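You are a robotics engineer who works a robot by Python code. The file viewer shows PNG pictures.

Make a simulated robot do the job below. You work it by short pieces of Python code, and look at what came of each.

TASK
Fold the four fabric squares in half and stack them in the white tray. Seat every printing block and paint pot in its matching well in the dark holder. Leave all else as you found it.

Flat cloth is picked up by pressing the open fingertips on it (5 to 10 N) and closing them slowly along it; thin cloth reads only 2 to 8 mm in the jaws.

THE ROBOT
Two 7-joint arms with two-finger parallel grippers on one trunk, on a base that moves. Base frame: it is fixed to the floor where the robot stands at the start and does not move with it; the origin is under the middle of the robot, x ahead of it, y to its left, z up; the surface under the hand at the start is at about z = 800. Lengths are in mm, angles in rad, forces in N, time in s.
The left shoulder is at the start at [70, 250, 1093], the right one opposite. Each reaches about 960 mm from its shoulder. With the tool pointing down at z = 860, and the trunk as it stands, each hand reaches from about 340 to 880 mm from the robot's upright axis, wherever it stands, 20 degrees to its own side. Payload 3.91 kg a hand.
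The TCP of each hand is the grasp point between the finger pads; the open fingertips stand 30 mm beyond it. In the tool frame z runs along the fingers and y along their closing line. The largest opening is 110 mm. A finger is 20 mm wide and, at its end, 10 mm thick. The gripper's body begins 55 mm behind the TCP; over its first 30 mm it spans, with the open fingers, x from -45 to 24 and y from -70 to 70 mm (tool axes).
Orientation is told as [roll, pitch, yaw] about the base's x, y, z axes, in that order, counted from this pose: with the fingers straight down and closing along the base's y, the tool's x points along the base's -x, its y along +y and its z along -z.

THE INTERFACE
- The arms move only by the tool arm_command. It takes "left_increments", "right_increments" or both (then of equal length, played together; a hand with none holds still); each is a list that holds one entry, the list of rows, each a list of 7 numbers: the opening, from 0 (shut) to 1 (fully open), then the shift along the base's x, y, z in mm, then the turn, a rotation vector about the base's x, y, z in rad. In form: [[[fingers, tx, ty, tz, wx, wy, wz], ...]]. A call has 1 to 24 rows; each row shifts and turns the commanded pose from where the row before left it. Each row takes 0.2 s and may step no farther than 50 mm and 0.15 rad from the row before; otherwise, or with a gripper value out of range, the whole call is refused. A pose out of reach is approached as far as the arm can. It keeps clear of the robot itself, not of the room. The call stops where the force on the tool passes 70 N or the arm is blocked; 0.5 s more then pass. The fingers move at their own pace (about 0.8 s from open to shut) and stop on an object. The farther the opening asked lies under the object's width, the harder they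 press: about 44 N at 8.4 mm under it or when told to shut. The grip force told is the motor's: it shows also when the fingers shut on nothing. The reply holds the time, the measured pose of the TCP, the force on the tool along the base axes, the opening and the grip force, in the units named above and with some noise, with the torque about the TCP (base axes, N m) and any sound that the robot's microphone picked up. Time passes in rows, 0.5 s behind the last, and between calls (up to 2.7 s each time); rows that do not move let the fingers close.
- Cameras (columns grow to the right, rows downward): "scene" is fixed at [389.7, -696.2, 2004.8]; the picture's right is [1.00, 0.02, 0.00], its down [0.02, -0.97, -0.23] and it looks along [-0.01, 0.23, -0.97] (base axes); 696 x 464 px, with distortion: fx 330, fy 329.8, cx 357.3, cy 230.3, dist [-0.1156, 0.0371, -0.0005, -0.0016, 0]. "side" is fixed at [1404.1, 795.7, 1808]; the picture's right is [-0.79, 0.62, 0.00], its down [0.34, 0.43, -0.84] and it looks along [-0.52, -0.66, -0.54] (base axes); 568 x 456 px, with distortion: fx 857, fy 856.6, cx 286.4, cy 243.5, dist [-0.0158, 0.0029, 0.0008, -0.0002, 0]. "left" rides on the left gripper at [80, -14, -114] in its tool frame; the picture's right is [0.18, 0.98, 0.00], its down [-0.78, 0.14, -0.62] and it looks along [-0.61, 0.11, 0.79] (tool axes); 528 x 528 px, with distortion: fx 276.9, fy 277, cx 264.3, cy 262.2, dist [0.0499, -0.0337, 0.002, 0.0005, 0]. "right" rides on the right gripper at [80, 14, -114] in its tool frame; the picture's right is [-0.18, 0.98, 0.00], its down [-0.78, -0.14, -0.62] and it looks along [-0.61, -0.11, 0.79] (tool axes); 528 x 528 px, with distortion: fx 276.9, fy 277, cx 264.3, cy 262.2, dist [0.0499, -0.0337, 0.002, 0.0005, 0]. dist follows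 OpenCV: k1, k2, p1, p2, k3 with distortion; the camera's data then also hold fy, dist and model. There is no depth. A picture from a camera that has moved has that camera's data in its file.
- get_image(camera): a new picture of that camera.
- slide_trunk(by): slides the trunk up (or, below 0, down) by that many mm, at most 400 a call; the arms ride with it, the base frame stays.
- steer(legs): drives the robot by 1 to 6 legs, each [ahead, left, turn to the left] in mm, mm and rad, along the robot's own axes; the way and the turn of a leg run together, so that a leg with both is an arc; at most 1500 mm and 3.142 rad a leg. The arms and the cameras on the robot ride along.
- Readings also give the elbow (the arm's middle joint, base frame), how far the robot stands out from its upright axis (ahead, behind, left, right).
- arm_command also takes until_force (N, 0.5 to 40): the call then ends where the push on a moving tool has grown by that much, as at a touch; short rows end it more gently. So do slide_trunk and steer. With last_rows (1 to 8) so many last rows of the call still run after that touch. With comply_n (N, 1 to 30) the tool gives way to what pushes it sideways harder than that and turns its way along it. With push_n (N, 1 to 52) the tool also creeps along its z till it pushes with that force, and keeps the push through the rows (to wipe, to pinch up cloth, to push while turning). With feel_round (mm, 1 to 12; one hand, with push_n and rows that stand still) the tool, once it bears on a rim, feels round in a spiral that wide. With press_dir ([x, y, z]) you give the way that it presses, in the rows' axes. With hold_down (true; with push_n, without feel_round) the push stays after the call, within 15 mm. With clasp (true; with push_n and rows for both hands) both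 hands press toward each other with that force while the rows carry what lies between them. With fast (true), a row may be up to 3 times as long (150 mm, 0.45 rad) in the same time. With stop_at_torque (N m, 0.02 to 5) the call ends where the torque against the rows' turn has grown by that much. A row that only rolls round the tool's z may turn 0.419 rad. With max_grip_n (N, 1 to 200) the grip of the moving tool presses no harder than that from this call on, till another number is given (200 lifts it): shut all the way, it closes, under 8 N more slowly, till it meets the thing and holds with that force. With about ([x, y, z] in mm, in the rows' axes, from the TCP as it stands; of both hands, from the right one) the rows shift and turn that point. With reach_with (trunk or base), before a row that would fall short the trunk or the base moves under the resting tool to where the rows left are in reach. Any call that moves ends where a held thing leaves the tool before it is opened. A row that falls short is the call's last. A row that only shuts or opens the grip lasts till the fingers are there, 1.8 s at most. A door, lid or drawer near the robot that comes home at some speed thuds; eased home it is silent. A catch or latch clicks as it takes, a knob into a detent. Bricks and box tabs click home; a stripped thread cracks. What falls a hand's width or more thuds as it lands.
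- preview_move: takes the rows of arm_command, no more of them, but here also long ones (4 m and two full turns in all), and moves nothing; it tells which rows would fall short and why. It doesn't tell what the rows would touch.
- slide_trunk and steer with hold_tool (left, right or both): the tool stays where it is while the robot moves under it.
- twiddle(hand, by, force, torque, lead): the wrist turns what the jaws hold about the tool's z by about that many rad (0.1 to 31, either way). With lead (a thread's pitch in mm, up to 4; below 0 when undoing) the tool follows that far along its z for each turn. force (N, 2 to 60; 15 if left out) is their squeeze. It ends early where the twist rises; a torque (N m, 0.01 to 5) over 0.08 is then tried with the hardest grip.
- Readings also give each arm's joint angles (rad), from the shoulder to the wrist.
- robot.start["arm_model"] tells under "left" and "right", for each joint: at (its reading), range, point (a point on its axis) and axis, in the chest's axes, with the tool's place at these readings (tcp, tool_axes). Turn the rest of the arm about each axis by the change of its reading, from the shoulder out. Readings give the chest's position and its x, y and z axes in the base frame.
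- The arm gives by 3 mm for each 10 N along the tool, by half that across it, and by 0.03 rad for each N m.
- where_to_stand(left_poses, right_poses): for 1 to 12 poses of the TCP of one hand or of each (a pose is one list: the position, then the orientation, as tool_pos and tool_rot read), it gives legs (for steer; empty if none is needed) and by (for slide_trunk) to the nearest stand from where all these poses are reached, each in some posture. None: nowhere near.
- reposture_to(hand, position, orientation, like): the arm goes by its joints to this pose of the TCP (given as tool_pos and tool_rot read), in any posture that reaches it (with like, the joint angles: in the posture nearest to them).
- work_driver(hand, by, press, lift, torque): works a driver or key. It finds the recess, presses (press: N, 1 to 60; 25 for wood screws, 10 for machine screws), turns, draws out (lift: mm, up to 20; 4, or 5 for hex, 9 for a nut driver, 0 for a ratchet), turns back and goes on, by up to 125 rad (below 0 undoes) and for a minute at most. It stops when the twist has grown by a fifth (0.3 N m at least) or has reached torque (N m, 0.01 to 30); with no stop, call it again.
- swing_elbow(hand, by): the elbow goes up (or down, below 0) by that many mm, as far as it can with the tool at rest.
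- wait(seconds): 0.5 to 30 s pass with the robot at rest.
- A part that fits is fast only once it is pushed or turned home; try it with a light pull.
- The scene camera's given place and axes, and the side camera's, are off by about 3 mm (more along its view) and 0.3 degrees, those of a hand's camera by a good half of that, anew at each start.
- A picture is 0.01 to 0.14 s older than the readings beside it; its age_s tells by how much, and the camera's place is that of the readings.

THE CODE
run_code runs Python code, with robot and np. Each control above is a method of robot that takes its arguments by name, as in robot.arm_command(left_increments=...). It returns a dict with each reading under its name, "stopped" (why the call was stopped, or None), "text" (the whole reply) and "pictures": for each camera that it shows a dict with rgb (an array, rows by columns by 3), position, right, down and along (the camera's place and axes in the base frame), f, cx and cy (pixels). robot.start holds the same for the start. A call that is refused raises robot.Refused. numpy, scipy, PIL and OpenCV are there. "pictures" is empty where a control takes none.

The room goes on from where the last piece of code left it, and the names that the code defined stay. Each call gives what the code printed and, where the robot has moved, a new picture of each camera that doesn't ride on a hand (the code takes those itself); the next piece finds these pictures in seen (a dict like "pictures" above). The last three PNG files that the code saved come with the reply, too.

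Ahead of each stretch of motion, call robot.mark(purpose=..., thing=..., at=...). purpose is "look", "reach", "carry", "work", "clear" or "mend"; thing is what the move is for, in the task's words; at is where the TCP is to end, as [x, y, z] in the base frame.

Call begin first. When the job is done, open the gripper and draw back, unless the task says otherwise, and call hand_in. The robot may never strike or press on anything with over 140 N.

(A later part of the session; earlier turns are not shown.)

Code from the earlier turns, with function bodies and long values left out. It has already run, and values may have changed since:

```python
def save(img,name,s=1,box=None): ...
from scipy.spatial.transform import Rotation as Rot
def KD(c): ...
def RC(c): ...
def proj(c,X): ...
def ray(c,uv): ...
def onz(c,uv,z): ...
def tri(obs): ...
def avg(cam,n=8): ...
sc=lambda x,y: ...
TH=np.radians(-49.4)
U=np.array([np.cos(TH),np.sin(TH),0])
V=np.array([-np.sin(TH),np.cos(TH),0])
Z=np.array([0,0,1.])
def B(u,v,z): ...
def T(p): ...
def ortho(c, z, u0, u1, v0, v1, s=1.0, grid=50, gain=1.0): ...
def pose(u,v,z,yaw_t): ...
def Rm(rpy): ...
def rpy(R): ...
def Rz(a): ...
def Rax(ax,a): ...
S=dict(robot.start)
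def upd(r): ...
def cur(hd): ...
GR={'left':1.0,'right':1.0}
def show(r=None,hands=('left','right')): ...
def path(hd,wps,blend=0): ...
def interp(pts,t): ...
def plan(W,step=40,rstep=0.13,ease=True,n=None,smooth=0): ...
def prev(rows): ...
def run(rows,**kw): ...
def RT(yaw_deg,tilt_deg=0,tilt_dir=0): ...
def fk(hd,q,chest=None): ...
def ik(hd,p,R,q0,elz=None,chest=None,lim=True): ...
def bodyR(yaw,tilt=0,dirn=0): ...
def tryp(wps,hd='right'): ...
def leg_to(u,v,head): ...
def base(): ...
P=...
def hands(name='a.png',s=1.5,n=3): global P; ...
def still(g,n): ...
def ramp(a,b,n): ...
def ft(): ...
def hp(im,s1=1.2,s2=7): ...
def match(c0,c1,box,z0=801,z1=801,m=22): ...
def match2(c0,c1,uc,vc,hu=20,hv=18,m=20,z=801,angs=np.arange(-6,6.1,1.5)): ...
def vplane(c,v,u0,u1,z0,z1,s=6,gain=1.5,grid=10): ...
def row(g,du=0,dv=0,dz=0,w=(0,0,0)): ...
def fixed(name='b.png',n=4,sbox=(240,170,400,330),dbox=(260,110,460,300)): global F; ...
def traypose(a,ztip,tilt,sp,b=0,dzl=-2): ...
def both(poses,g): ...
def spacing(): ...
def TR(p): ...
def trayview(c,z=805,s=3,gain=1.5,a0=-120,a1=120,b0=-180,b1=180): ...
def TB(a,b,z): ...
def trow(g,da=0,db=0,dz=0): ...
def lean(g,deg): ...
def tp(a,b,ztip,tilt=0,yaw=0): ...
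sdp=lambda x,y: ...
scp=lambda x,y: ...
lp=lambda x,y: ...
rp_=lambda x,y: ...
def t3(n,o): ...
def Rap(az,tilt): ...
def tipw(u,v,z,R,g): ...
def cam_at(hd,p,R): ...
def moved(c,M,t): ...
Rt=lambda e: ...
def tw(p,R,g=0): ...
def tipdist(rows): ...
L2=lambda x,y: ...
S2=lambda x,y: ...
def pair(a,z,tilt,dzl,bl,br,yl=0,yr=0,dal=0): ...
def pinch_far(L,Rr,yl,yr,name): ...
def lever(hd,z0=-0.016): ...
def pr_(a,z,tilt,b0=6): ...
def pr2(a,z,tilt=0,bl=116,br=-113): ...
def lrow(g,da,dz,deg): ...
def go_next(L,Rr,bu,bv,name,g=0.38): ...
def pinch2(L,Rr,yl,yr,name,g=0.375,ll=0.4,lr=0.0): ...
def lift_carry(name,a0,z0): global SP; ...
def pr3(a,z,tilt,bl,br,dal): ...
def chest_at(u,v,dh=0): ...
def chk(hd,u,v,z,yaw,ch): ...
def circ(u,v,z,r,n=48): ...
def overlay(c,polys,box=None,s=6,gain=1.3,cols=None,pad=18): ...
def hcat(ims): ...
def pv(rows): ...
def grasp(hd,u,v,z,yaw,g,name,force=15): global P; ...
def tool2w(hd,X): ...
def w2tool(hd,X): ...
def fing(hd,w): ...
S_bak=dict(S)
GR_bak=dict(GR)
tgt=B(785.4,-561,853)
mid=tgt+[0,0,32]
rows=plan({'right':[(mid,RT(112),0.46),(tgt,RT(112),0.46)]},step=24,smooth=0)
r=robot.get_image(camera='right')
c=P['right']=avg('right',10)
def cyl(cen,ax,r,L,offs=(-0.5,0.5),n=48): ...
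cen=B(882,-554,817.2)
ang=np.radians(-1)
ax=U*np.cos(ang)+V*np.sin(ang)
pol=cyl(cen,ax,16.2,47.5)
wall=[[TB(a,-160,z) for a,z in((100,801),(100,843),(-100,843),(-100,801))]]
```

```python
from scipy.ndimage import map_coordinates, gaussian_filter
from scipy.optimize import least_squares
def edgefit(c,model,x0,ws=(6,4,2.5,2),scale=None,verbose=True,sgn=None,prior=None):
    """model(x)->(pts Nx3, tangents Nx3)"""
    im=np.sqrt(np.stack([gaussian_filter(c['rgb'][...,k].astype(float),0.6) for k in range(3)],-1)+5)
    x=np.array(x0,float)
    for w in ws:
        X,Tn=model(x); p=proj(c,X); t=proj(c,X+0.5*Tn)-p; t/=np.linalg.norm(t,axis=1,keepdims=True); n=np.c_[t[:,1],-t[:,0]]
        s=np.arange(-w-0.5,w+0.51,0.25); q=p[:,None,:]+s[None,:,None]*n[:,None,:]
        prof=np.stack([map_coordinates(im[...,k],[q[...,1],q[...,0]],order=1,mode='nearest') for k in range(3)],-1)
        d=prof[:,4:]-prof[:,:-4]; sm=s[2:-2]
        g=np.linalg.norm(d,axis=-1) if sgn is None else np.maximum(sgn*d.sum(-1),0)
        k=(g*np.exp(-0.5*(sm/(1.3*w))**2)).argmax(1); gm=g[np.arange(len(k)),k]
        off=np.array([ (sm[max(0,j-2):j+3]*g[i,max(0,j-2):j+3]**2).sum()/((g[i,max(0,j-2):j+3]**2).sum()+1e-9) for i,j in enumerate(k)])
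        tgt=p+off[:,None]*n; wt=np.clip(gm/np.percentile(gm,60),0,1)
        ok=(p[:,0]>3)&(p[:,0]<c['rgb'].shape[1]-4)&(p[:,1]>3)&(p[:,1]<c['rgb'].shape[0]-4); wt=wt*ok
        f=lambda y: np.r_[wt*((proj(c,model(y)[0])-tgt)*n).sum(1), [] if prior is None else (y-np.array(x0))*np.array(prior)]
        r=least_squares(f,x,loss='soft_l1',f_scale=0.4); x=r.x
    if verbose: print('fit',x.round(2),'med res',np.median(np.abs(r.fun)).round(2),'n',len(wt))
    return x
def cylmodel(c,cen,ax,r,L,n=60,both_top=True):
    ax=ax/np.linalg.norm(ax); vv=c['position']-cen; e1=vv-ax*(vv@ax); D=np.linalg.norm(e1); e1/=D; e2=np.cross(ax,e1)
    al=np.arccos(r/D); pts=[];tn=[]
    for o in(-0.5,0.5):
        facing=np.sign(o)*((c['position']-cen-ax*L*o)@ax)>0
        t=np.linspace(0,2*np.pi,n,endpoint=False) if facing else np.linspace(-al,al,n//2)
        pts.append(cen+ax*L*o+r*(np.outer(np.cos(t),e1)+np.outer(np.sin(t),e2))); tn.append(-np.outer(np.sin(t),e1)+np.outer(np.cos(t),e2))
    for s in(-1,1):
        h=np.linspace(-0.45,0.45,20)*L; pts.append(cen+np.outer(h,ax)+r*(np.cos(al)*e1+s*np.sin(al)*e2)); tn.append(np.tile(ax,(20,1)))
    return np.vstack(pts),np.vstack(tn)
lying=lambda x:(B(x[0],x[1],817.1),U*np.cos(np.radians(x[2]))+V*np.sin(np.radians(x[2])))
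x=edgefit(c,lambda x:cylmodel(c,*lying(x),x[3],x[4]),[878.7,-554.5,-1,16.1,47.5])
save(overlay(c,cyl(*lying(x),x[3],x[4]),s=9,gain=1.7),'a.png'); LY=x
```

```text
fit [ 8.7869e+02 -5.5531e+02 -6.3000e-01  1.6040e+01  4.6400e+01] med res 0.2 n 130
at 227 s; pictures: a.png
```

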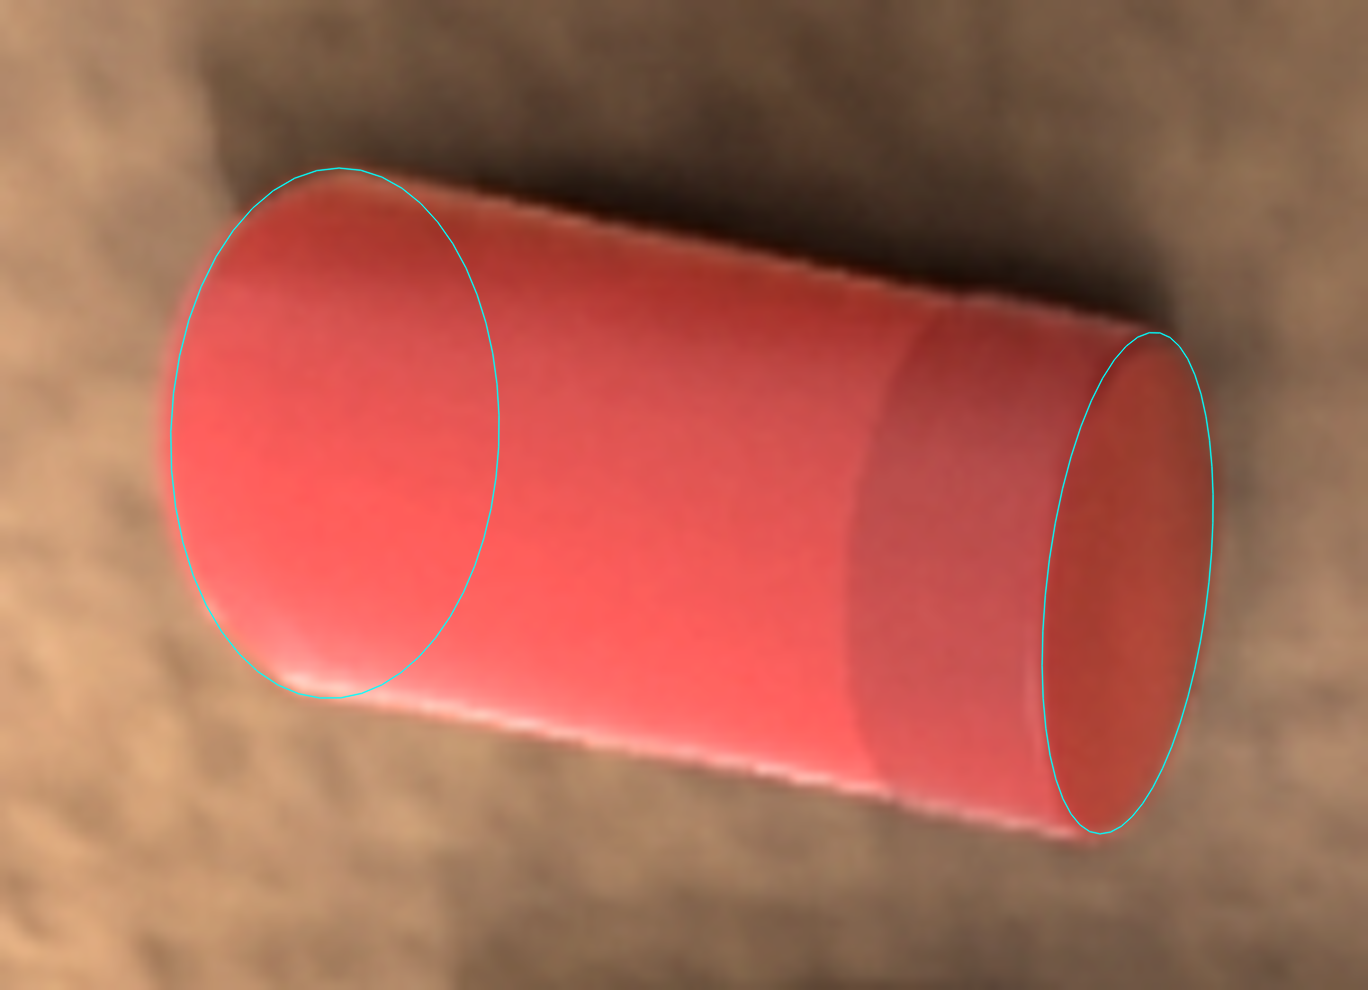

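```python
Rg=RT(-0.6,40,-0.6); tz=Rg[:,2]; print(T(tz),T(Rg[:,0]))
G=B(LY[0]-23.7+15,LY[1]+0.1,817.1); Pg=G-22*tz; print(T(Pg))
pre=Pg+B(-30,0,48)
p,R=cur('right')
W={'right':[(p+[0,0,40],RT(125),0.2),(B(795,-556,925),RT(190),0.52),(B(805,-556,930),RT(260,12,0),0.52),(B(815,-555,915),RT(320,28,0),0.52),(pre,Rg,0.52)]}
rows=plan(W,step=30,rstep=0.145,smooth=1); n=len(rows['right']); print(n)
# coarse preview of the whole way
pp=[(p,R)]+[(a,b) for a,b,_ in W['right']]+[(Pg,Rg)]
big=[[0.52]+list(map(float,pp[i+1][0]-pp[i][0]))+list(map(float,Rot.from_matrix(pp[i+1][1]@pp[i][1].T).as_rotvec())) for i in range(len(pp)-1)]
print(robot.preview_move(right_increments=[big])['text'])
q=np.array(S['right_joint angles'])
for a,b in pp[1:]:
    q,e,el=ik('right',a,b,q); print(q.round(2),round(e,1),T(el).round(),'cam',T(a+b@np.array([80,14,-114])).round())
```

```text
[ 0.64275237 -0.00673113 -0.76604444] [-0.76600244  0.00802185 -0.64278761]
[ 855.84593704 -555.06457672  833.95297775]
32
every row is in reach
[ 1.73  0.65 -1.88  1.25 -1.38  1.41  1.53] 0.0 [ 467. -743. 1138.] cam [ 820. -634. 1007.]
[ 1.74  0.62 -1.81  1.2  -1.39  1.48  0.38] 0.0 [ 472. -735. 1143.] cam [ 876. -556. 1039.]
[ 1.75  0.69 -1.8   1.34 -1.54  1.32 -0.74] 0.0 [ 456. -758. 1144.] cam [ 808. -480. 1047.]
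[ 1.76  0.76 -1.89  1.51 -1.78  1.05 -1.6 ] 0.0 [ 438. -780. 1144.] cam [ 715. -493.  991.]
[ 1.76  0.77 -2.02  1.58 -2.09  0.83 -2.02] 0.0 [ 436. -784. 1140.] cam [ 691. -540.  918.]
[ 1.67  0.7  -2.03  1.43 -2.1   0.74 -2.03] 0.0 [ 457. -761. 1114.] cam [ 721. -540.  870.]
at 227 s; pictures: scene, side
```

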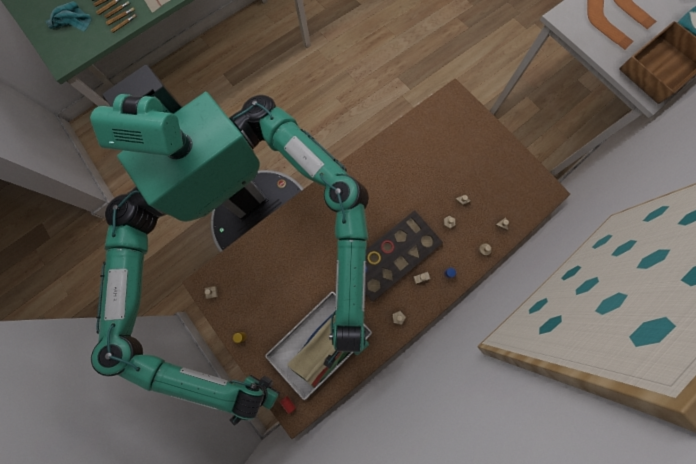

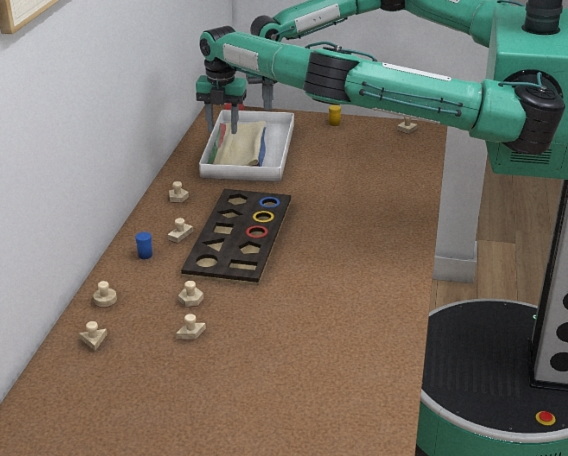

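```python
robot.mark(purpose='mend',thing='red paint pot',at=list(map(float,Pg)))
r=run(rows); show(r,('right',))
P['right']=c=avg('right',6)
fixed(sbox=(220,340,330,450),dbox=(190,50,330,160))
save(overlay(c,cyl(*lying(LY),16.1,47.5)+fing('right',S['right_width']),s=4,gain=1.7,pad=50),'a.png')
```

```text
stopped: None t 234.1 []
right uvz [ 825.6 -555.5  882.5] rpy_t [ -0.1 -39.6  -0.5] F [-0.3, 0.3, 0.0] w 57.0 g 0.1 j [ 1.73  0.78 -1.96  1.59 -2.1   0.87 -2.04] elb [ 432. -789. 1133.]
at 234 s; pictures: scene, side, b.png, a.png
```

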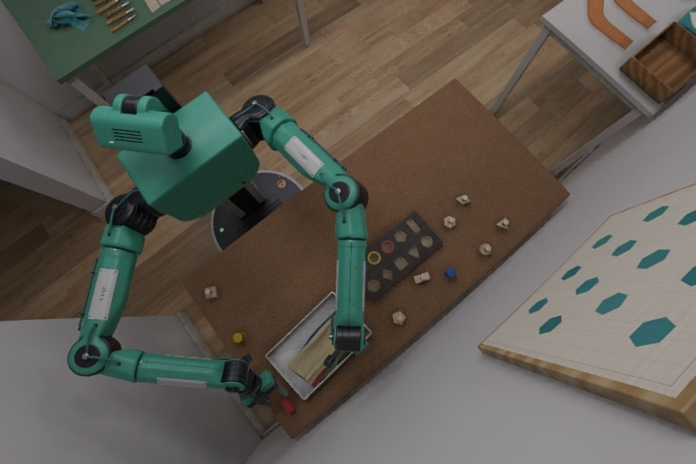

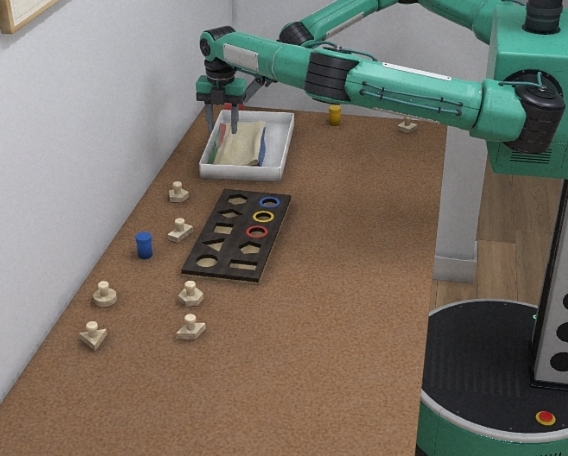

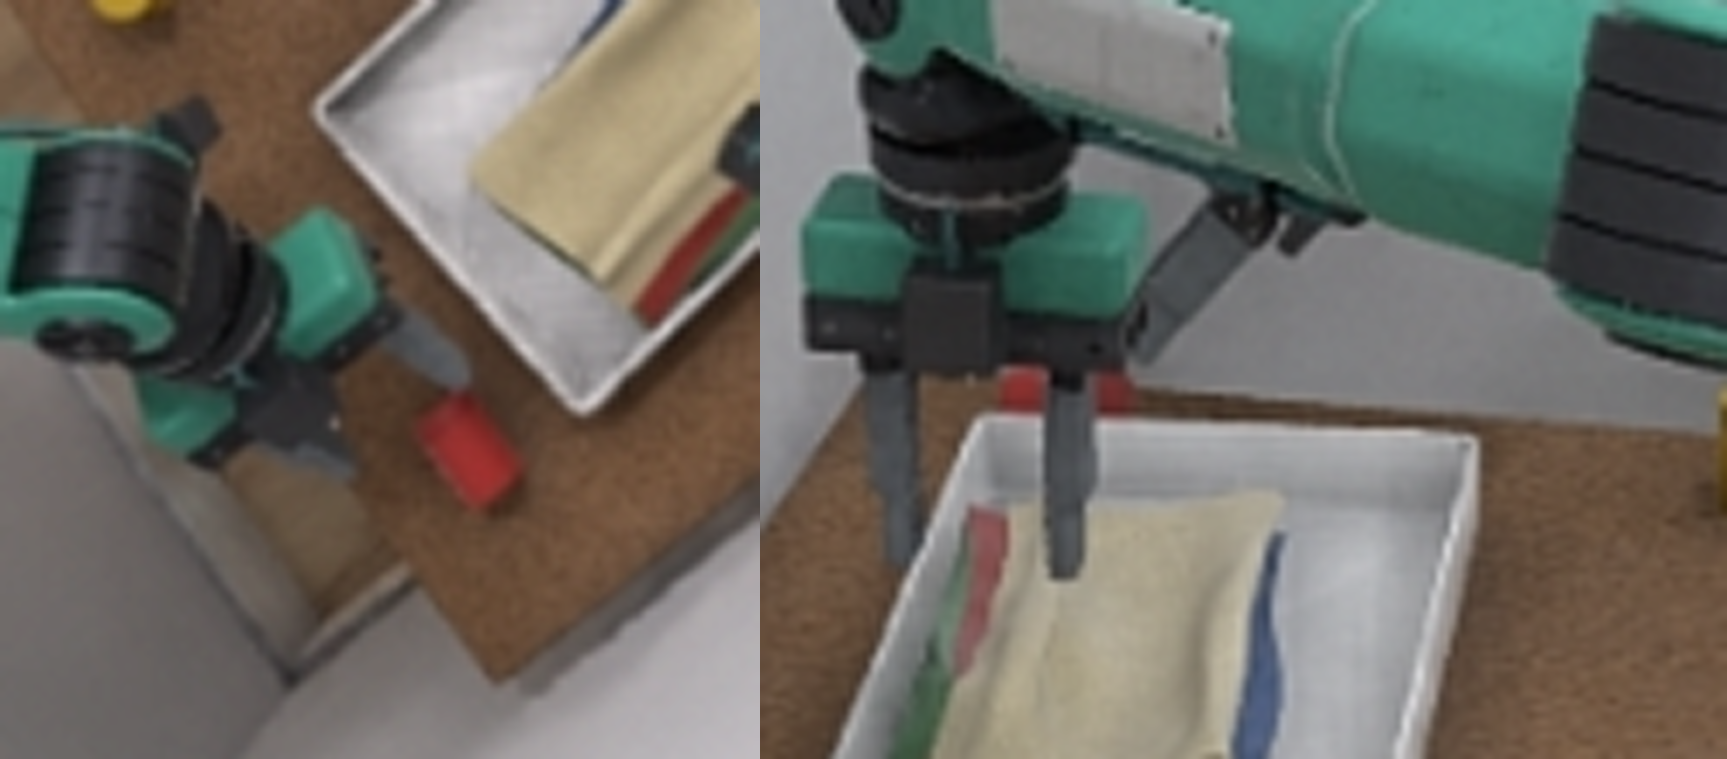

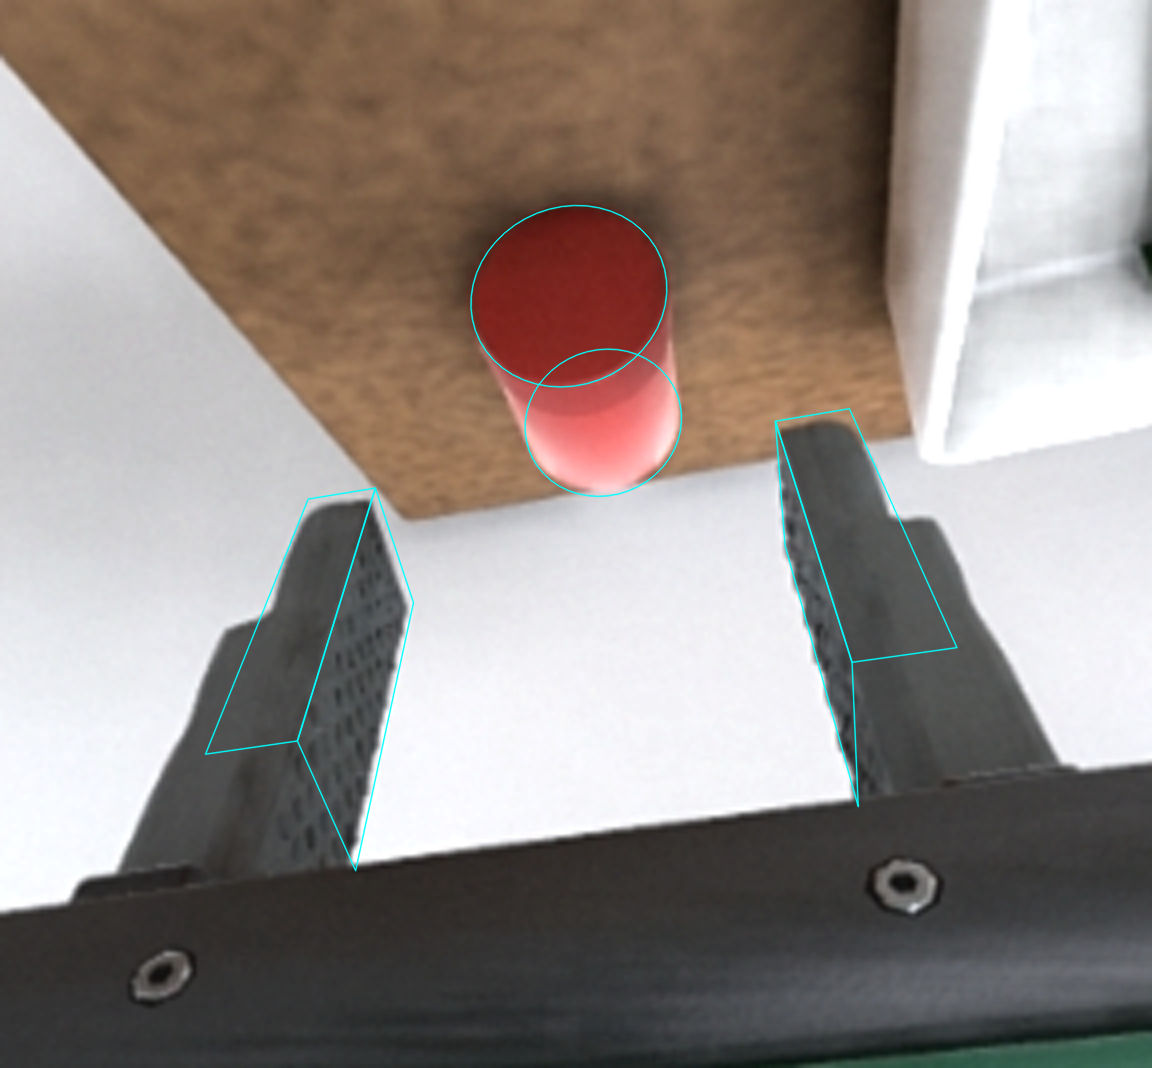

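```python
rows=plan({'right':[(Pg,Rg,0.52)]},step=12); pv(rows)
r=run(rows,until_force=4); show(r,('right',))
P['right']=c=avg('right',6)
save(overlay(c,cyl(*lying(LY),16.1,47.5)+fing('right',S['right_width']),s=4,gain=1.5,pad=50),'a.png')
```

```text
stopped: None t 236.8 []
right uvz [ 856.3 -554.7  833.7] rpy_t [  0.1 -40.2  -0.7] F [-0.1, 0.1, -0.1] w 57.0 g 0.0 j [ 1.63  0.72 -1.96  1.45 -2.14  0.78 -2.04] elb [ 452. -767. 1105.]
at 237 s; pictures: scene, side, a.png
```

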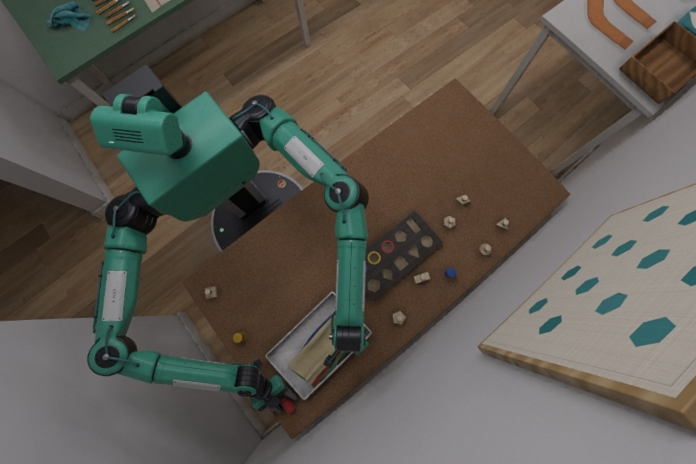

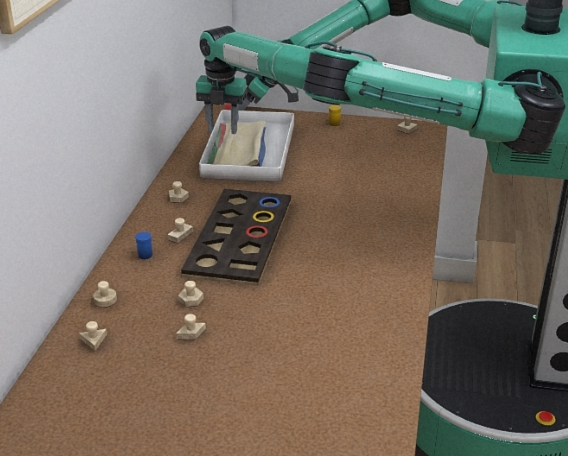

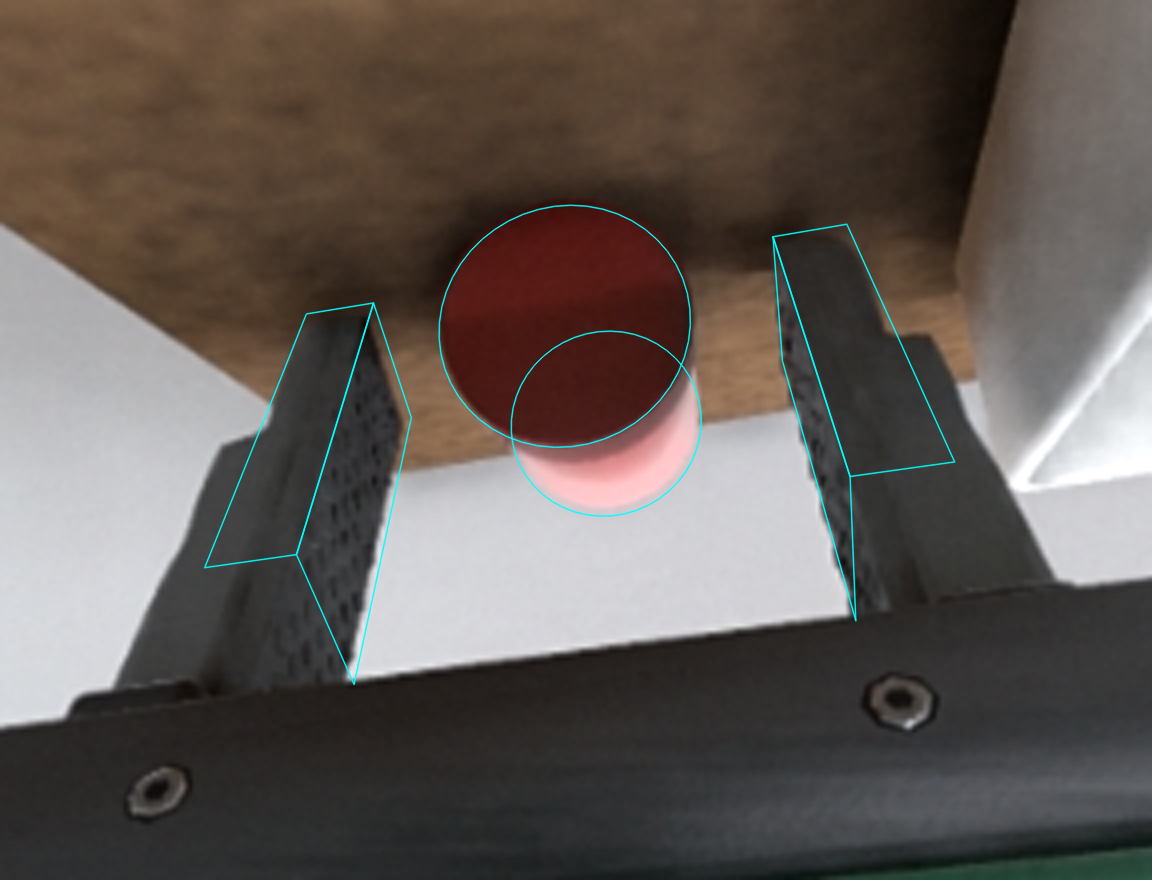

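```python
r=run({'right':ramp(0.52,0.25,7)},max_grip_n=15); show(r,('right',))
P['right']=c=avg('right',6)
save(overlay(c,cyl(*lying(LY),16.1,47.5)+fing('right',S['right_width']),s=4,gain=1.5,pad=50),'a.png')
```

```text
stopped: None t 239.6 []
right uvz [ 856.1 -554.4  833.5] rpy_t [  0.3 -40.1  -0.8] F [-0.1, 0.1, 0.0] w 31.7 g 13.0 j [ 1.65  0.71 -1.98  1.45 -2.13  0.77 -2.03] elb [ 453. -766. 1108.]
at 240 s; pictures: scene, side, a.png
```

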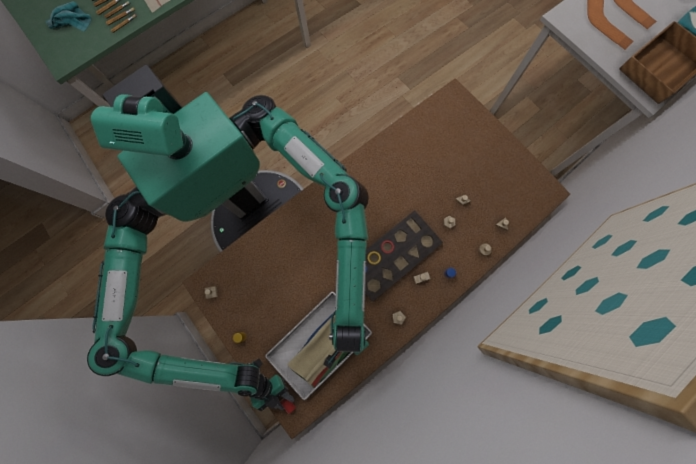

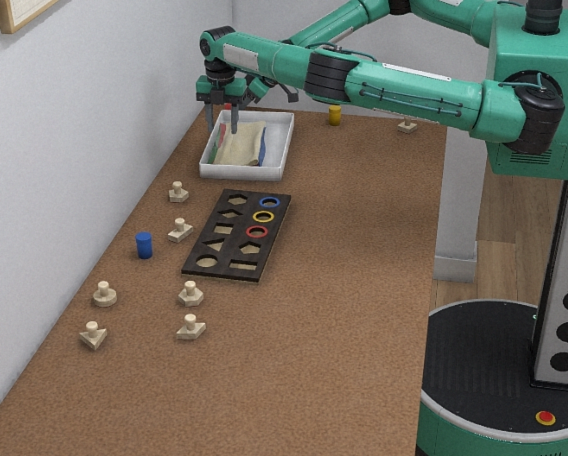

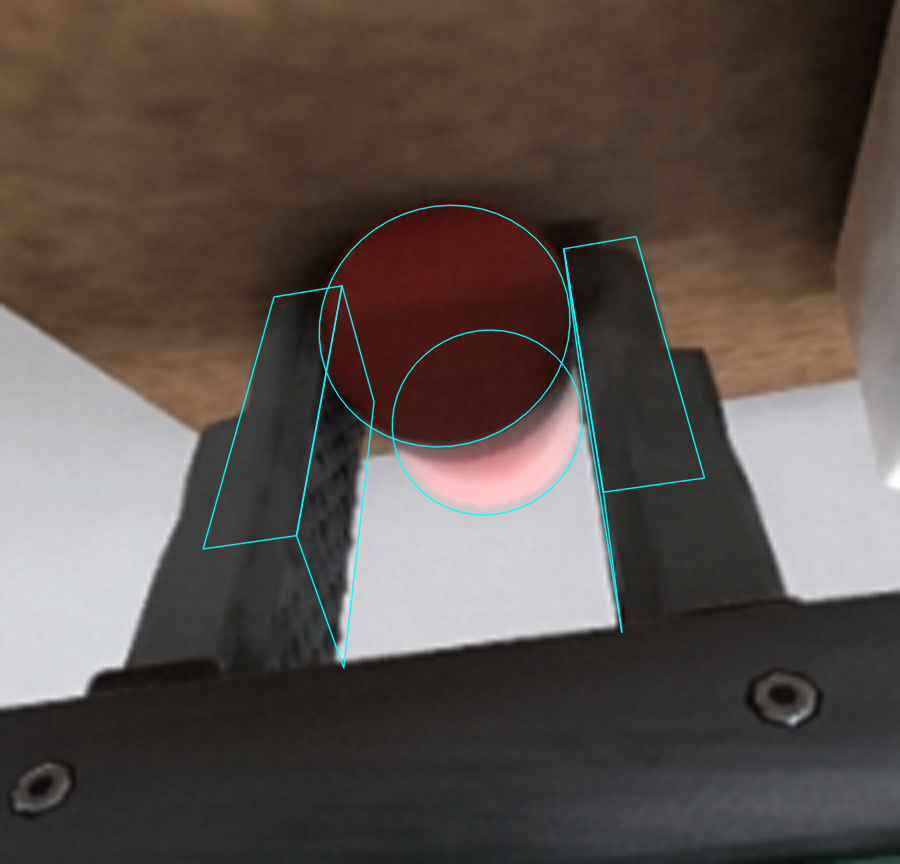

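```python
cen,axw=lying(LY); p,R=cur('right')
pot_c=(cen-p)@R; pot_a=(-axw)@R; pot_c[1]=0; print(pot_c,pot_a)
def align(R,a_tool):
    a=R@a_tool; w=np.cross(a,Z); s=np.linalg.norm(w)
    return R if s<1e-9 else Rax(w/s,np.arcsin(s))@R
Rp=align(RT(-135,50,45),pot_a); print(np.degrees(Rot.from_matrix(Rp@RT(-135,50,45).T).magnitude()))
bot=pot_c-23.7*pot_a
fin=B(627,-92,868)-Rp@bot
gR=GR['right']
W={'right':[(p+B(-14,0,60),R,gR),(B(800,-525,955),RT(-42,42,10),gR),(B(715,-370,960),RT(-92,46,28),gR),(fin,Rp,gR)],
   'left':[(B(815,-200,945),RT(92),0.42),(B(780,-60,945),RT(90),0.45),(B(730,95,935),RT(90),0.5),(B(703,155,925),RT(90),0.5)]}
big={}
for hd in W:
    pp=[cur(hd)]+[(a,b) for a,b,_ in W[hd]]
    big[hd+'_increments']=[[[GR[hd]]+list(map(float,pp[i+1][0]-pp[i][0]))+list(map(float,Rot.from_matrix(pp[i+1][1]@pp[i][1].T).as_rotvec())) for i in range(len(pp)-1)]]
print(robot.preview_move(**big)['text'])
rows=plan(W,step=36,rstep=0.145,smooth=1); print(len(rows['right']),T(fin))
```

```text
[-6.71276213  0.         27.09301975] [ 7.64838994e-01  3.31458234e-04 -6.44221393e-01]
0.10899319871936965
every row is in reach
24 [ 615.40007177 -103.5893472   914.28808516]
at 240 s; pictures: scene, side
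```

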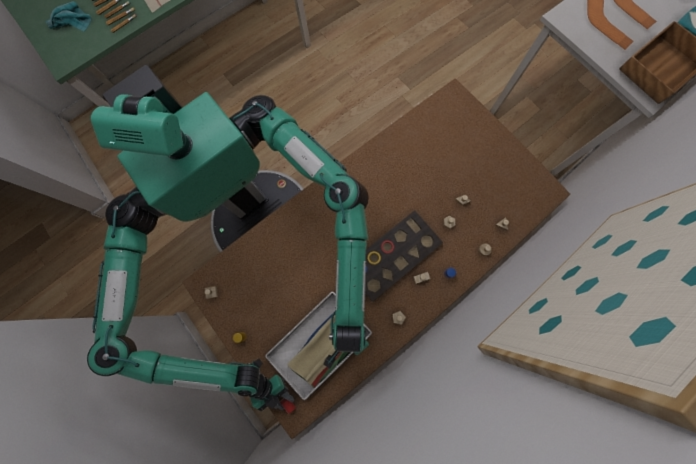

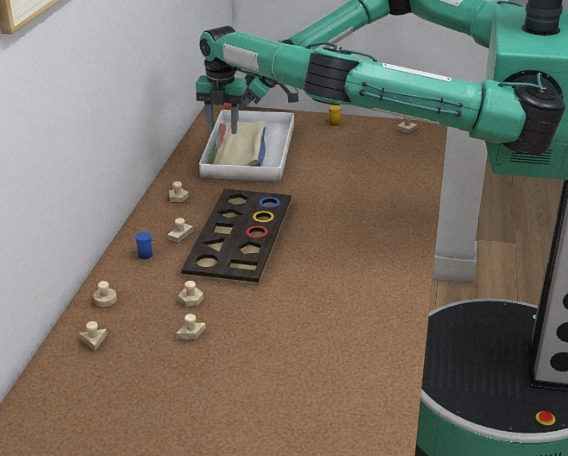

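```python
robot.mark(purpose='carry',thing='red paint pot',at=list(map(float,fin+B(50,150,0))))
r=run(rows); show(r); assert not r['stopped']
hands(n=8); PH1=dict(P)
r=upd(robot.steer(legs=[leg_to(110,-120,TH)])); show(r); print(base())
hands('b.png',n=8); PH2=dict(P)
```

```text
stopped: None t 245.5 []
left uvz [702.1 154.9 925.5] rpy_t [ 0.2  0.2 89.9] F [-0.1, -0.8, 1.1] w 55.9 g 0.1 j [ 1.91  0.96 -2.01  1.49 -1.36  1.43 -1.12] elb [ 360.  299. 1165.]
right uvz [ 615.9 -103.3  914.4] rpy_t [   0.2   49.8 -134.6] F [-0.4, 0.1, -0.1] w 31.7 g 12.0 j [ 1.28  0.19 -1.41  1.87 -2.5   1.18  0.93] elb [ 517. -574.  980.]
stopped: None t 247.3 []
left uvz [757.2 299.4 924.4] rpy_t [ 0.3  0.3 89.4] F [-0.6, -0.9, 1.2] w 55.9 g 0.1 j [ 1.91  0.96 -2.01  1.48 -1.36  1.43 -1.12] elb [ 417.  445. 1165.]
right uvz [667.8  41.8 913.7] rpy_t [   0.3   49.7 -135.1] F [-0.4, 0.1, -0.1] w 31.7 g 13.1 j [ 1.28  0.19 -1.42  1.87 -2.5   1.18  0.93] elb [ 564. -428.  979.]
(array([ 117.2, -124.8]), 0.13)
at 247 s; pictures: scene, side, a.png, b.png
```

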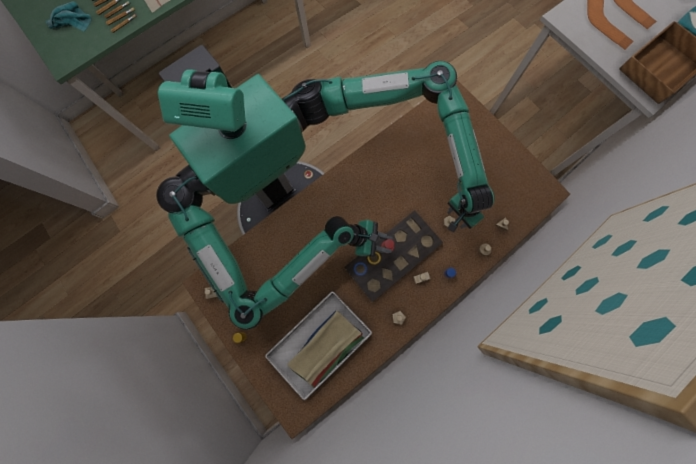

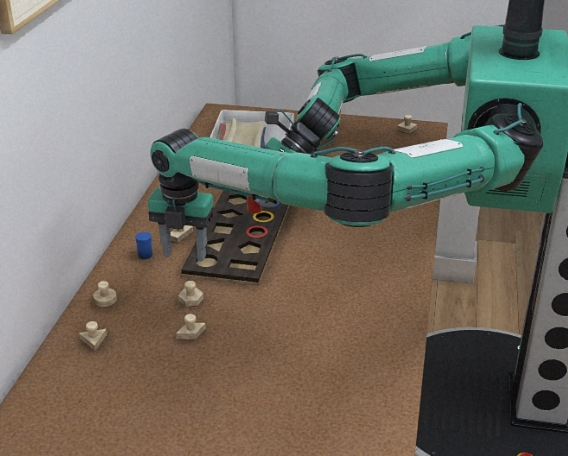

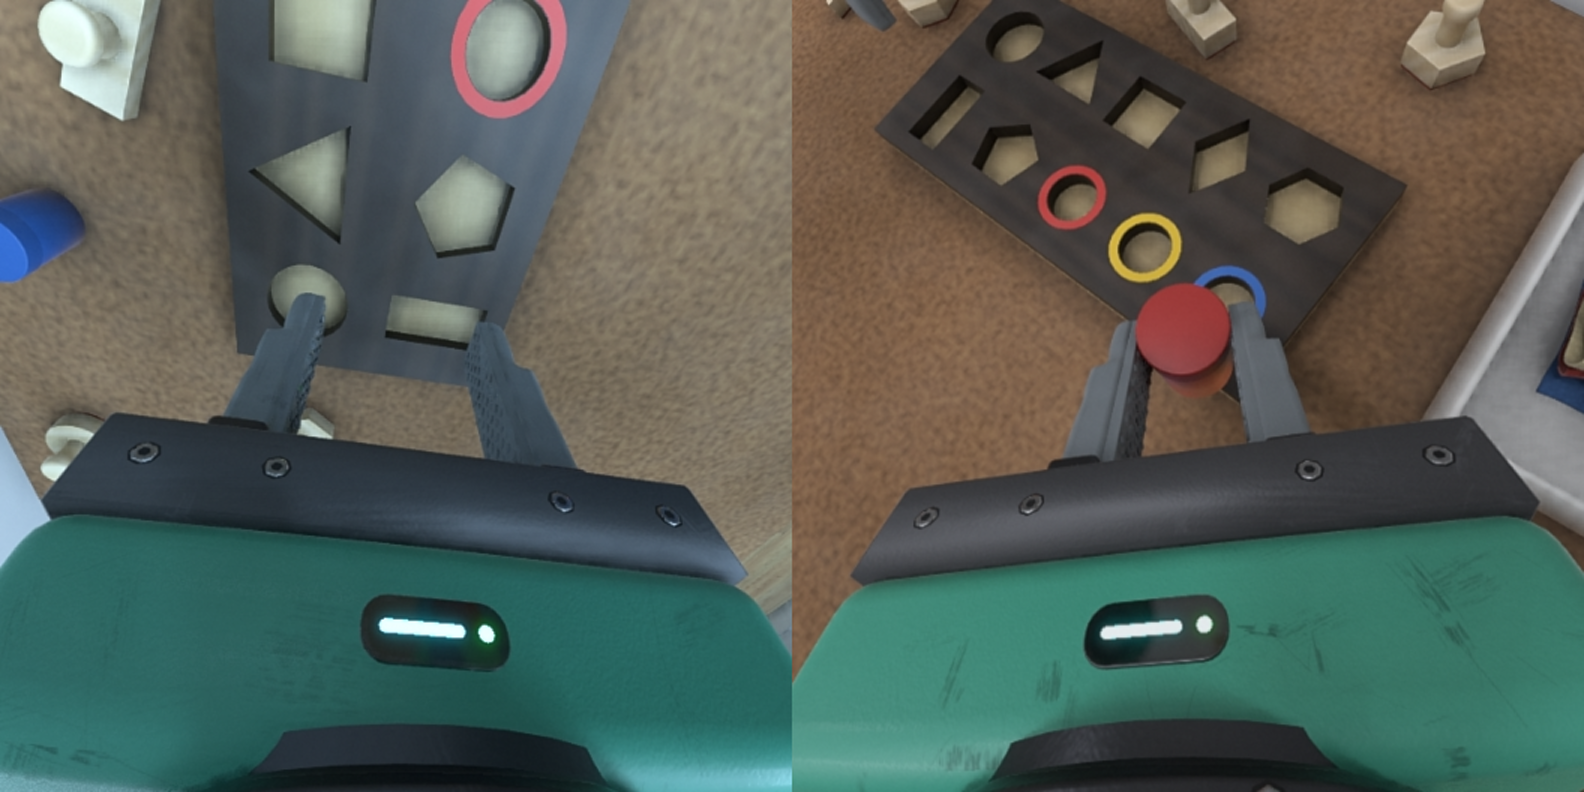

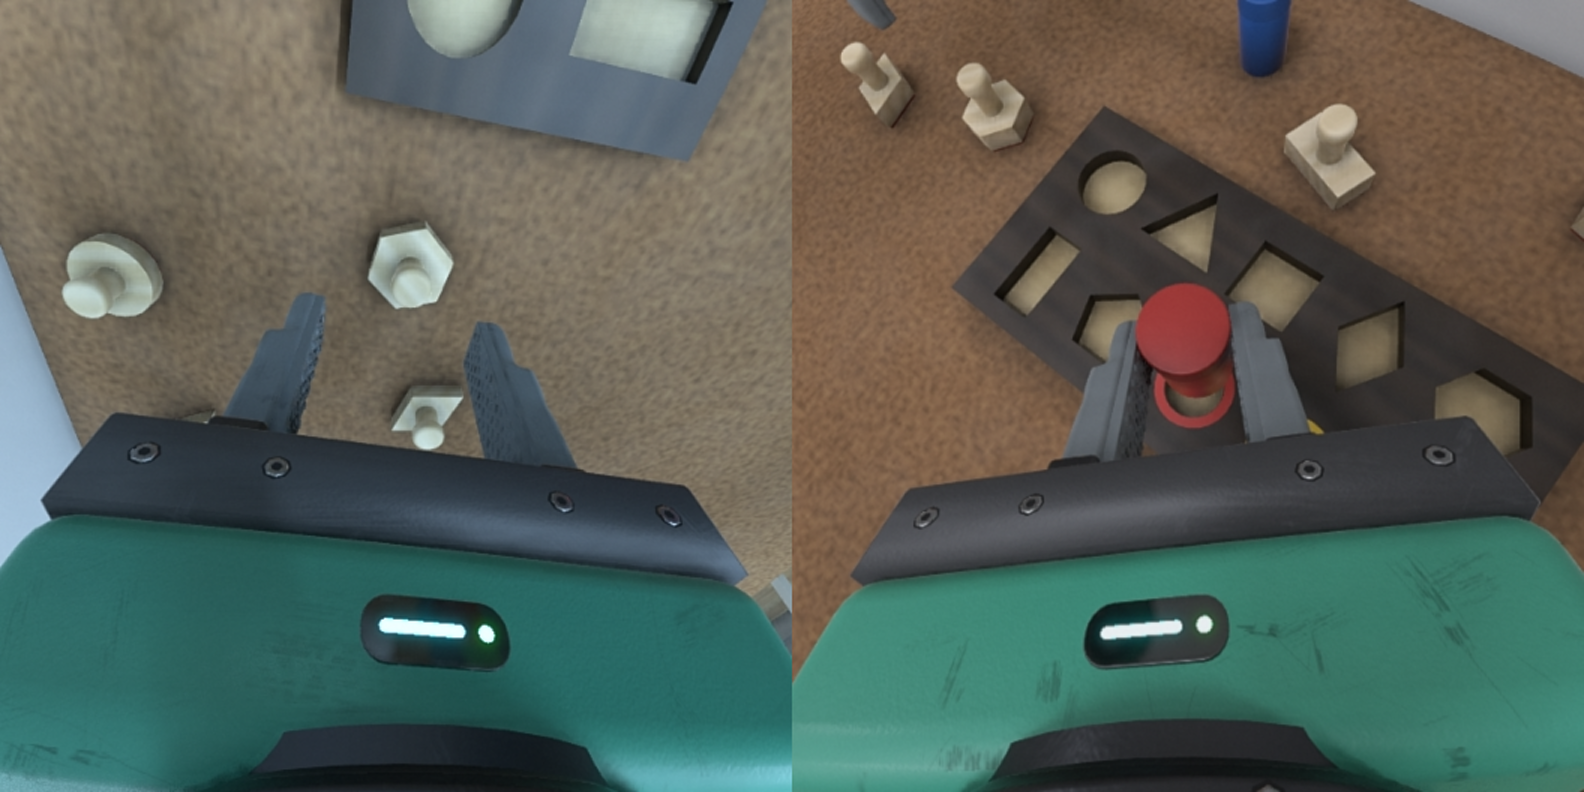

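```python
save(np.vstack([ortho(PH1['right'],817,620,815,-130,250,4,25,2.0),ortho(PH2['right'],817,620,815,-130,250,4,25,2.0)]),'a.png')
save(ortho(PH1['left'],817,620,815,20,250,6,25,1.3),'b.png')
```

```text
at 247 s; pictures: a.png, b.png
```

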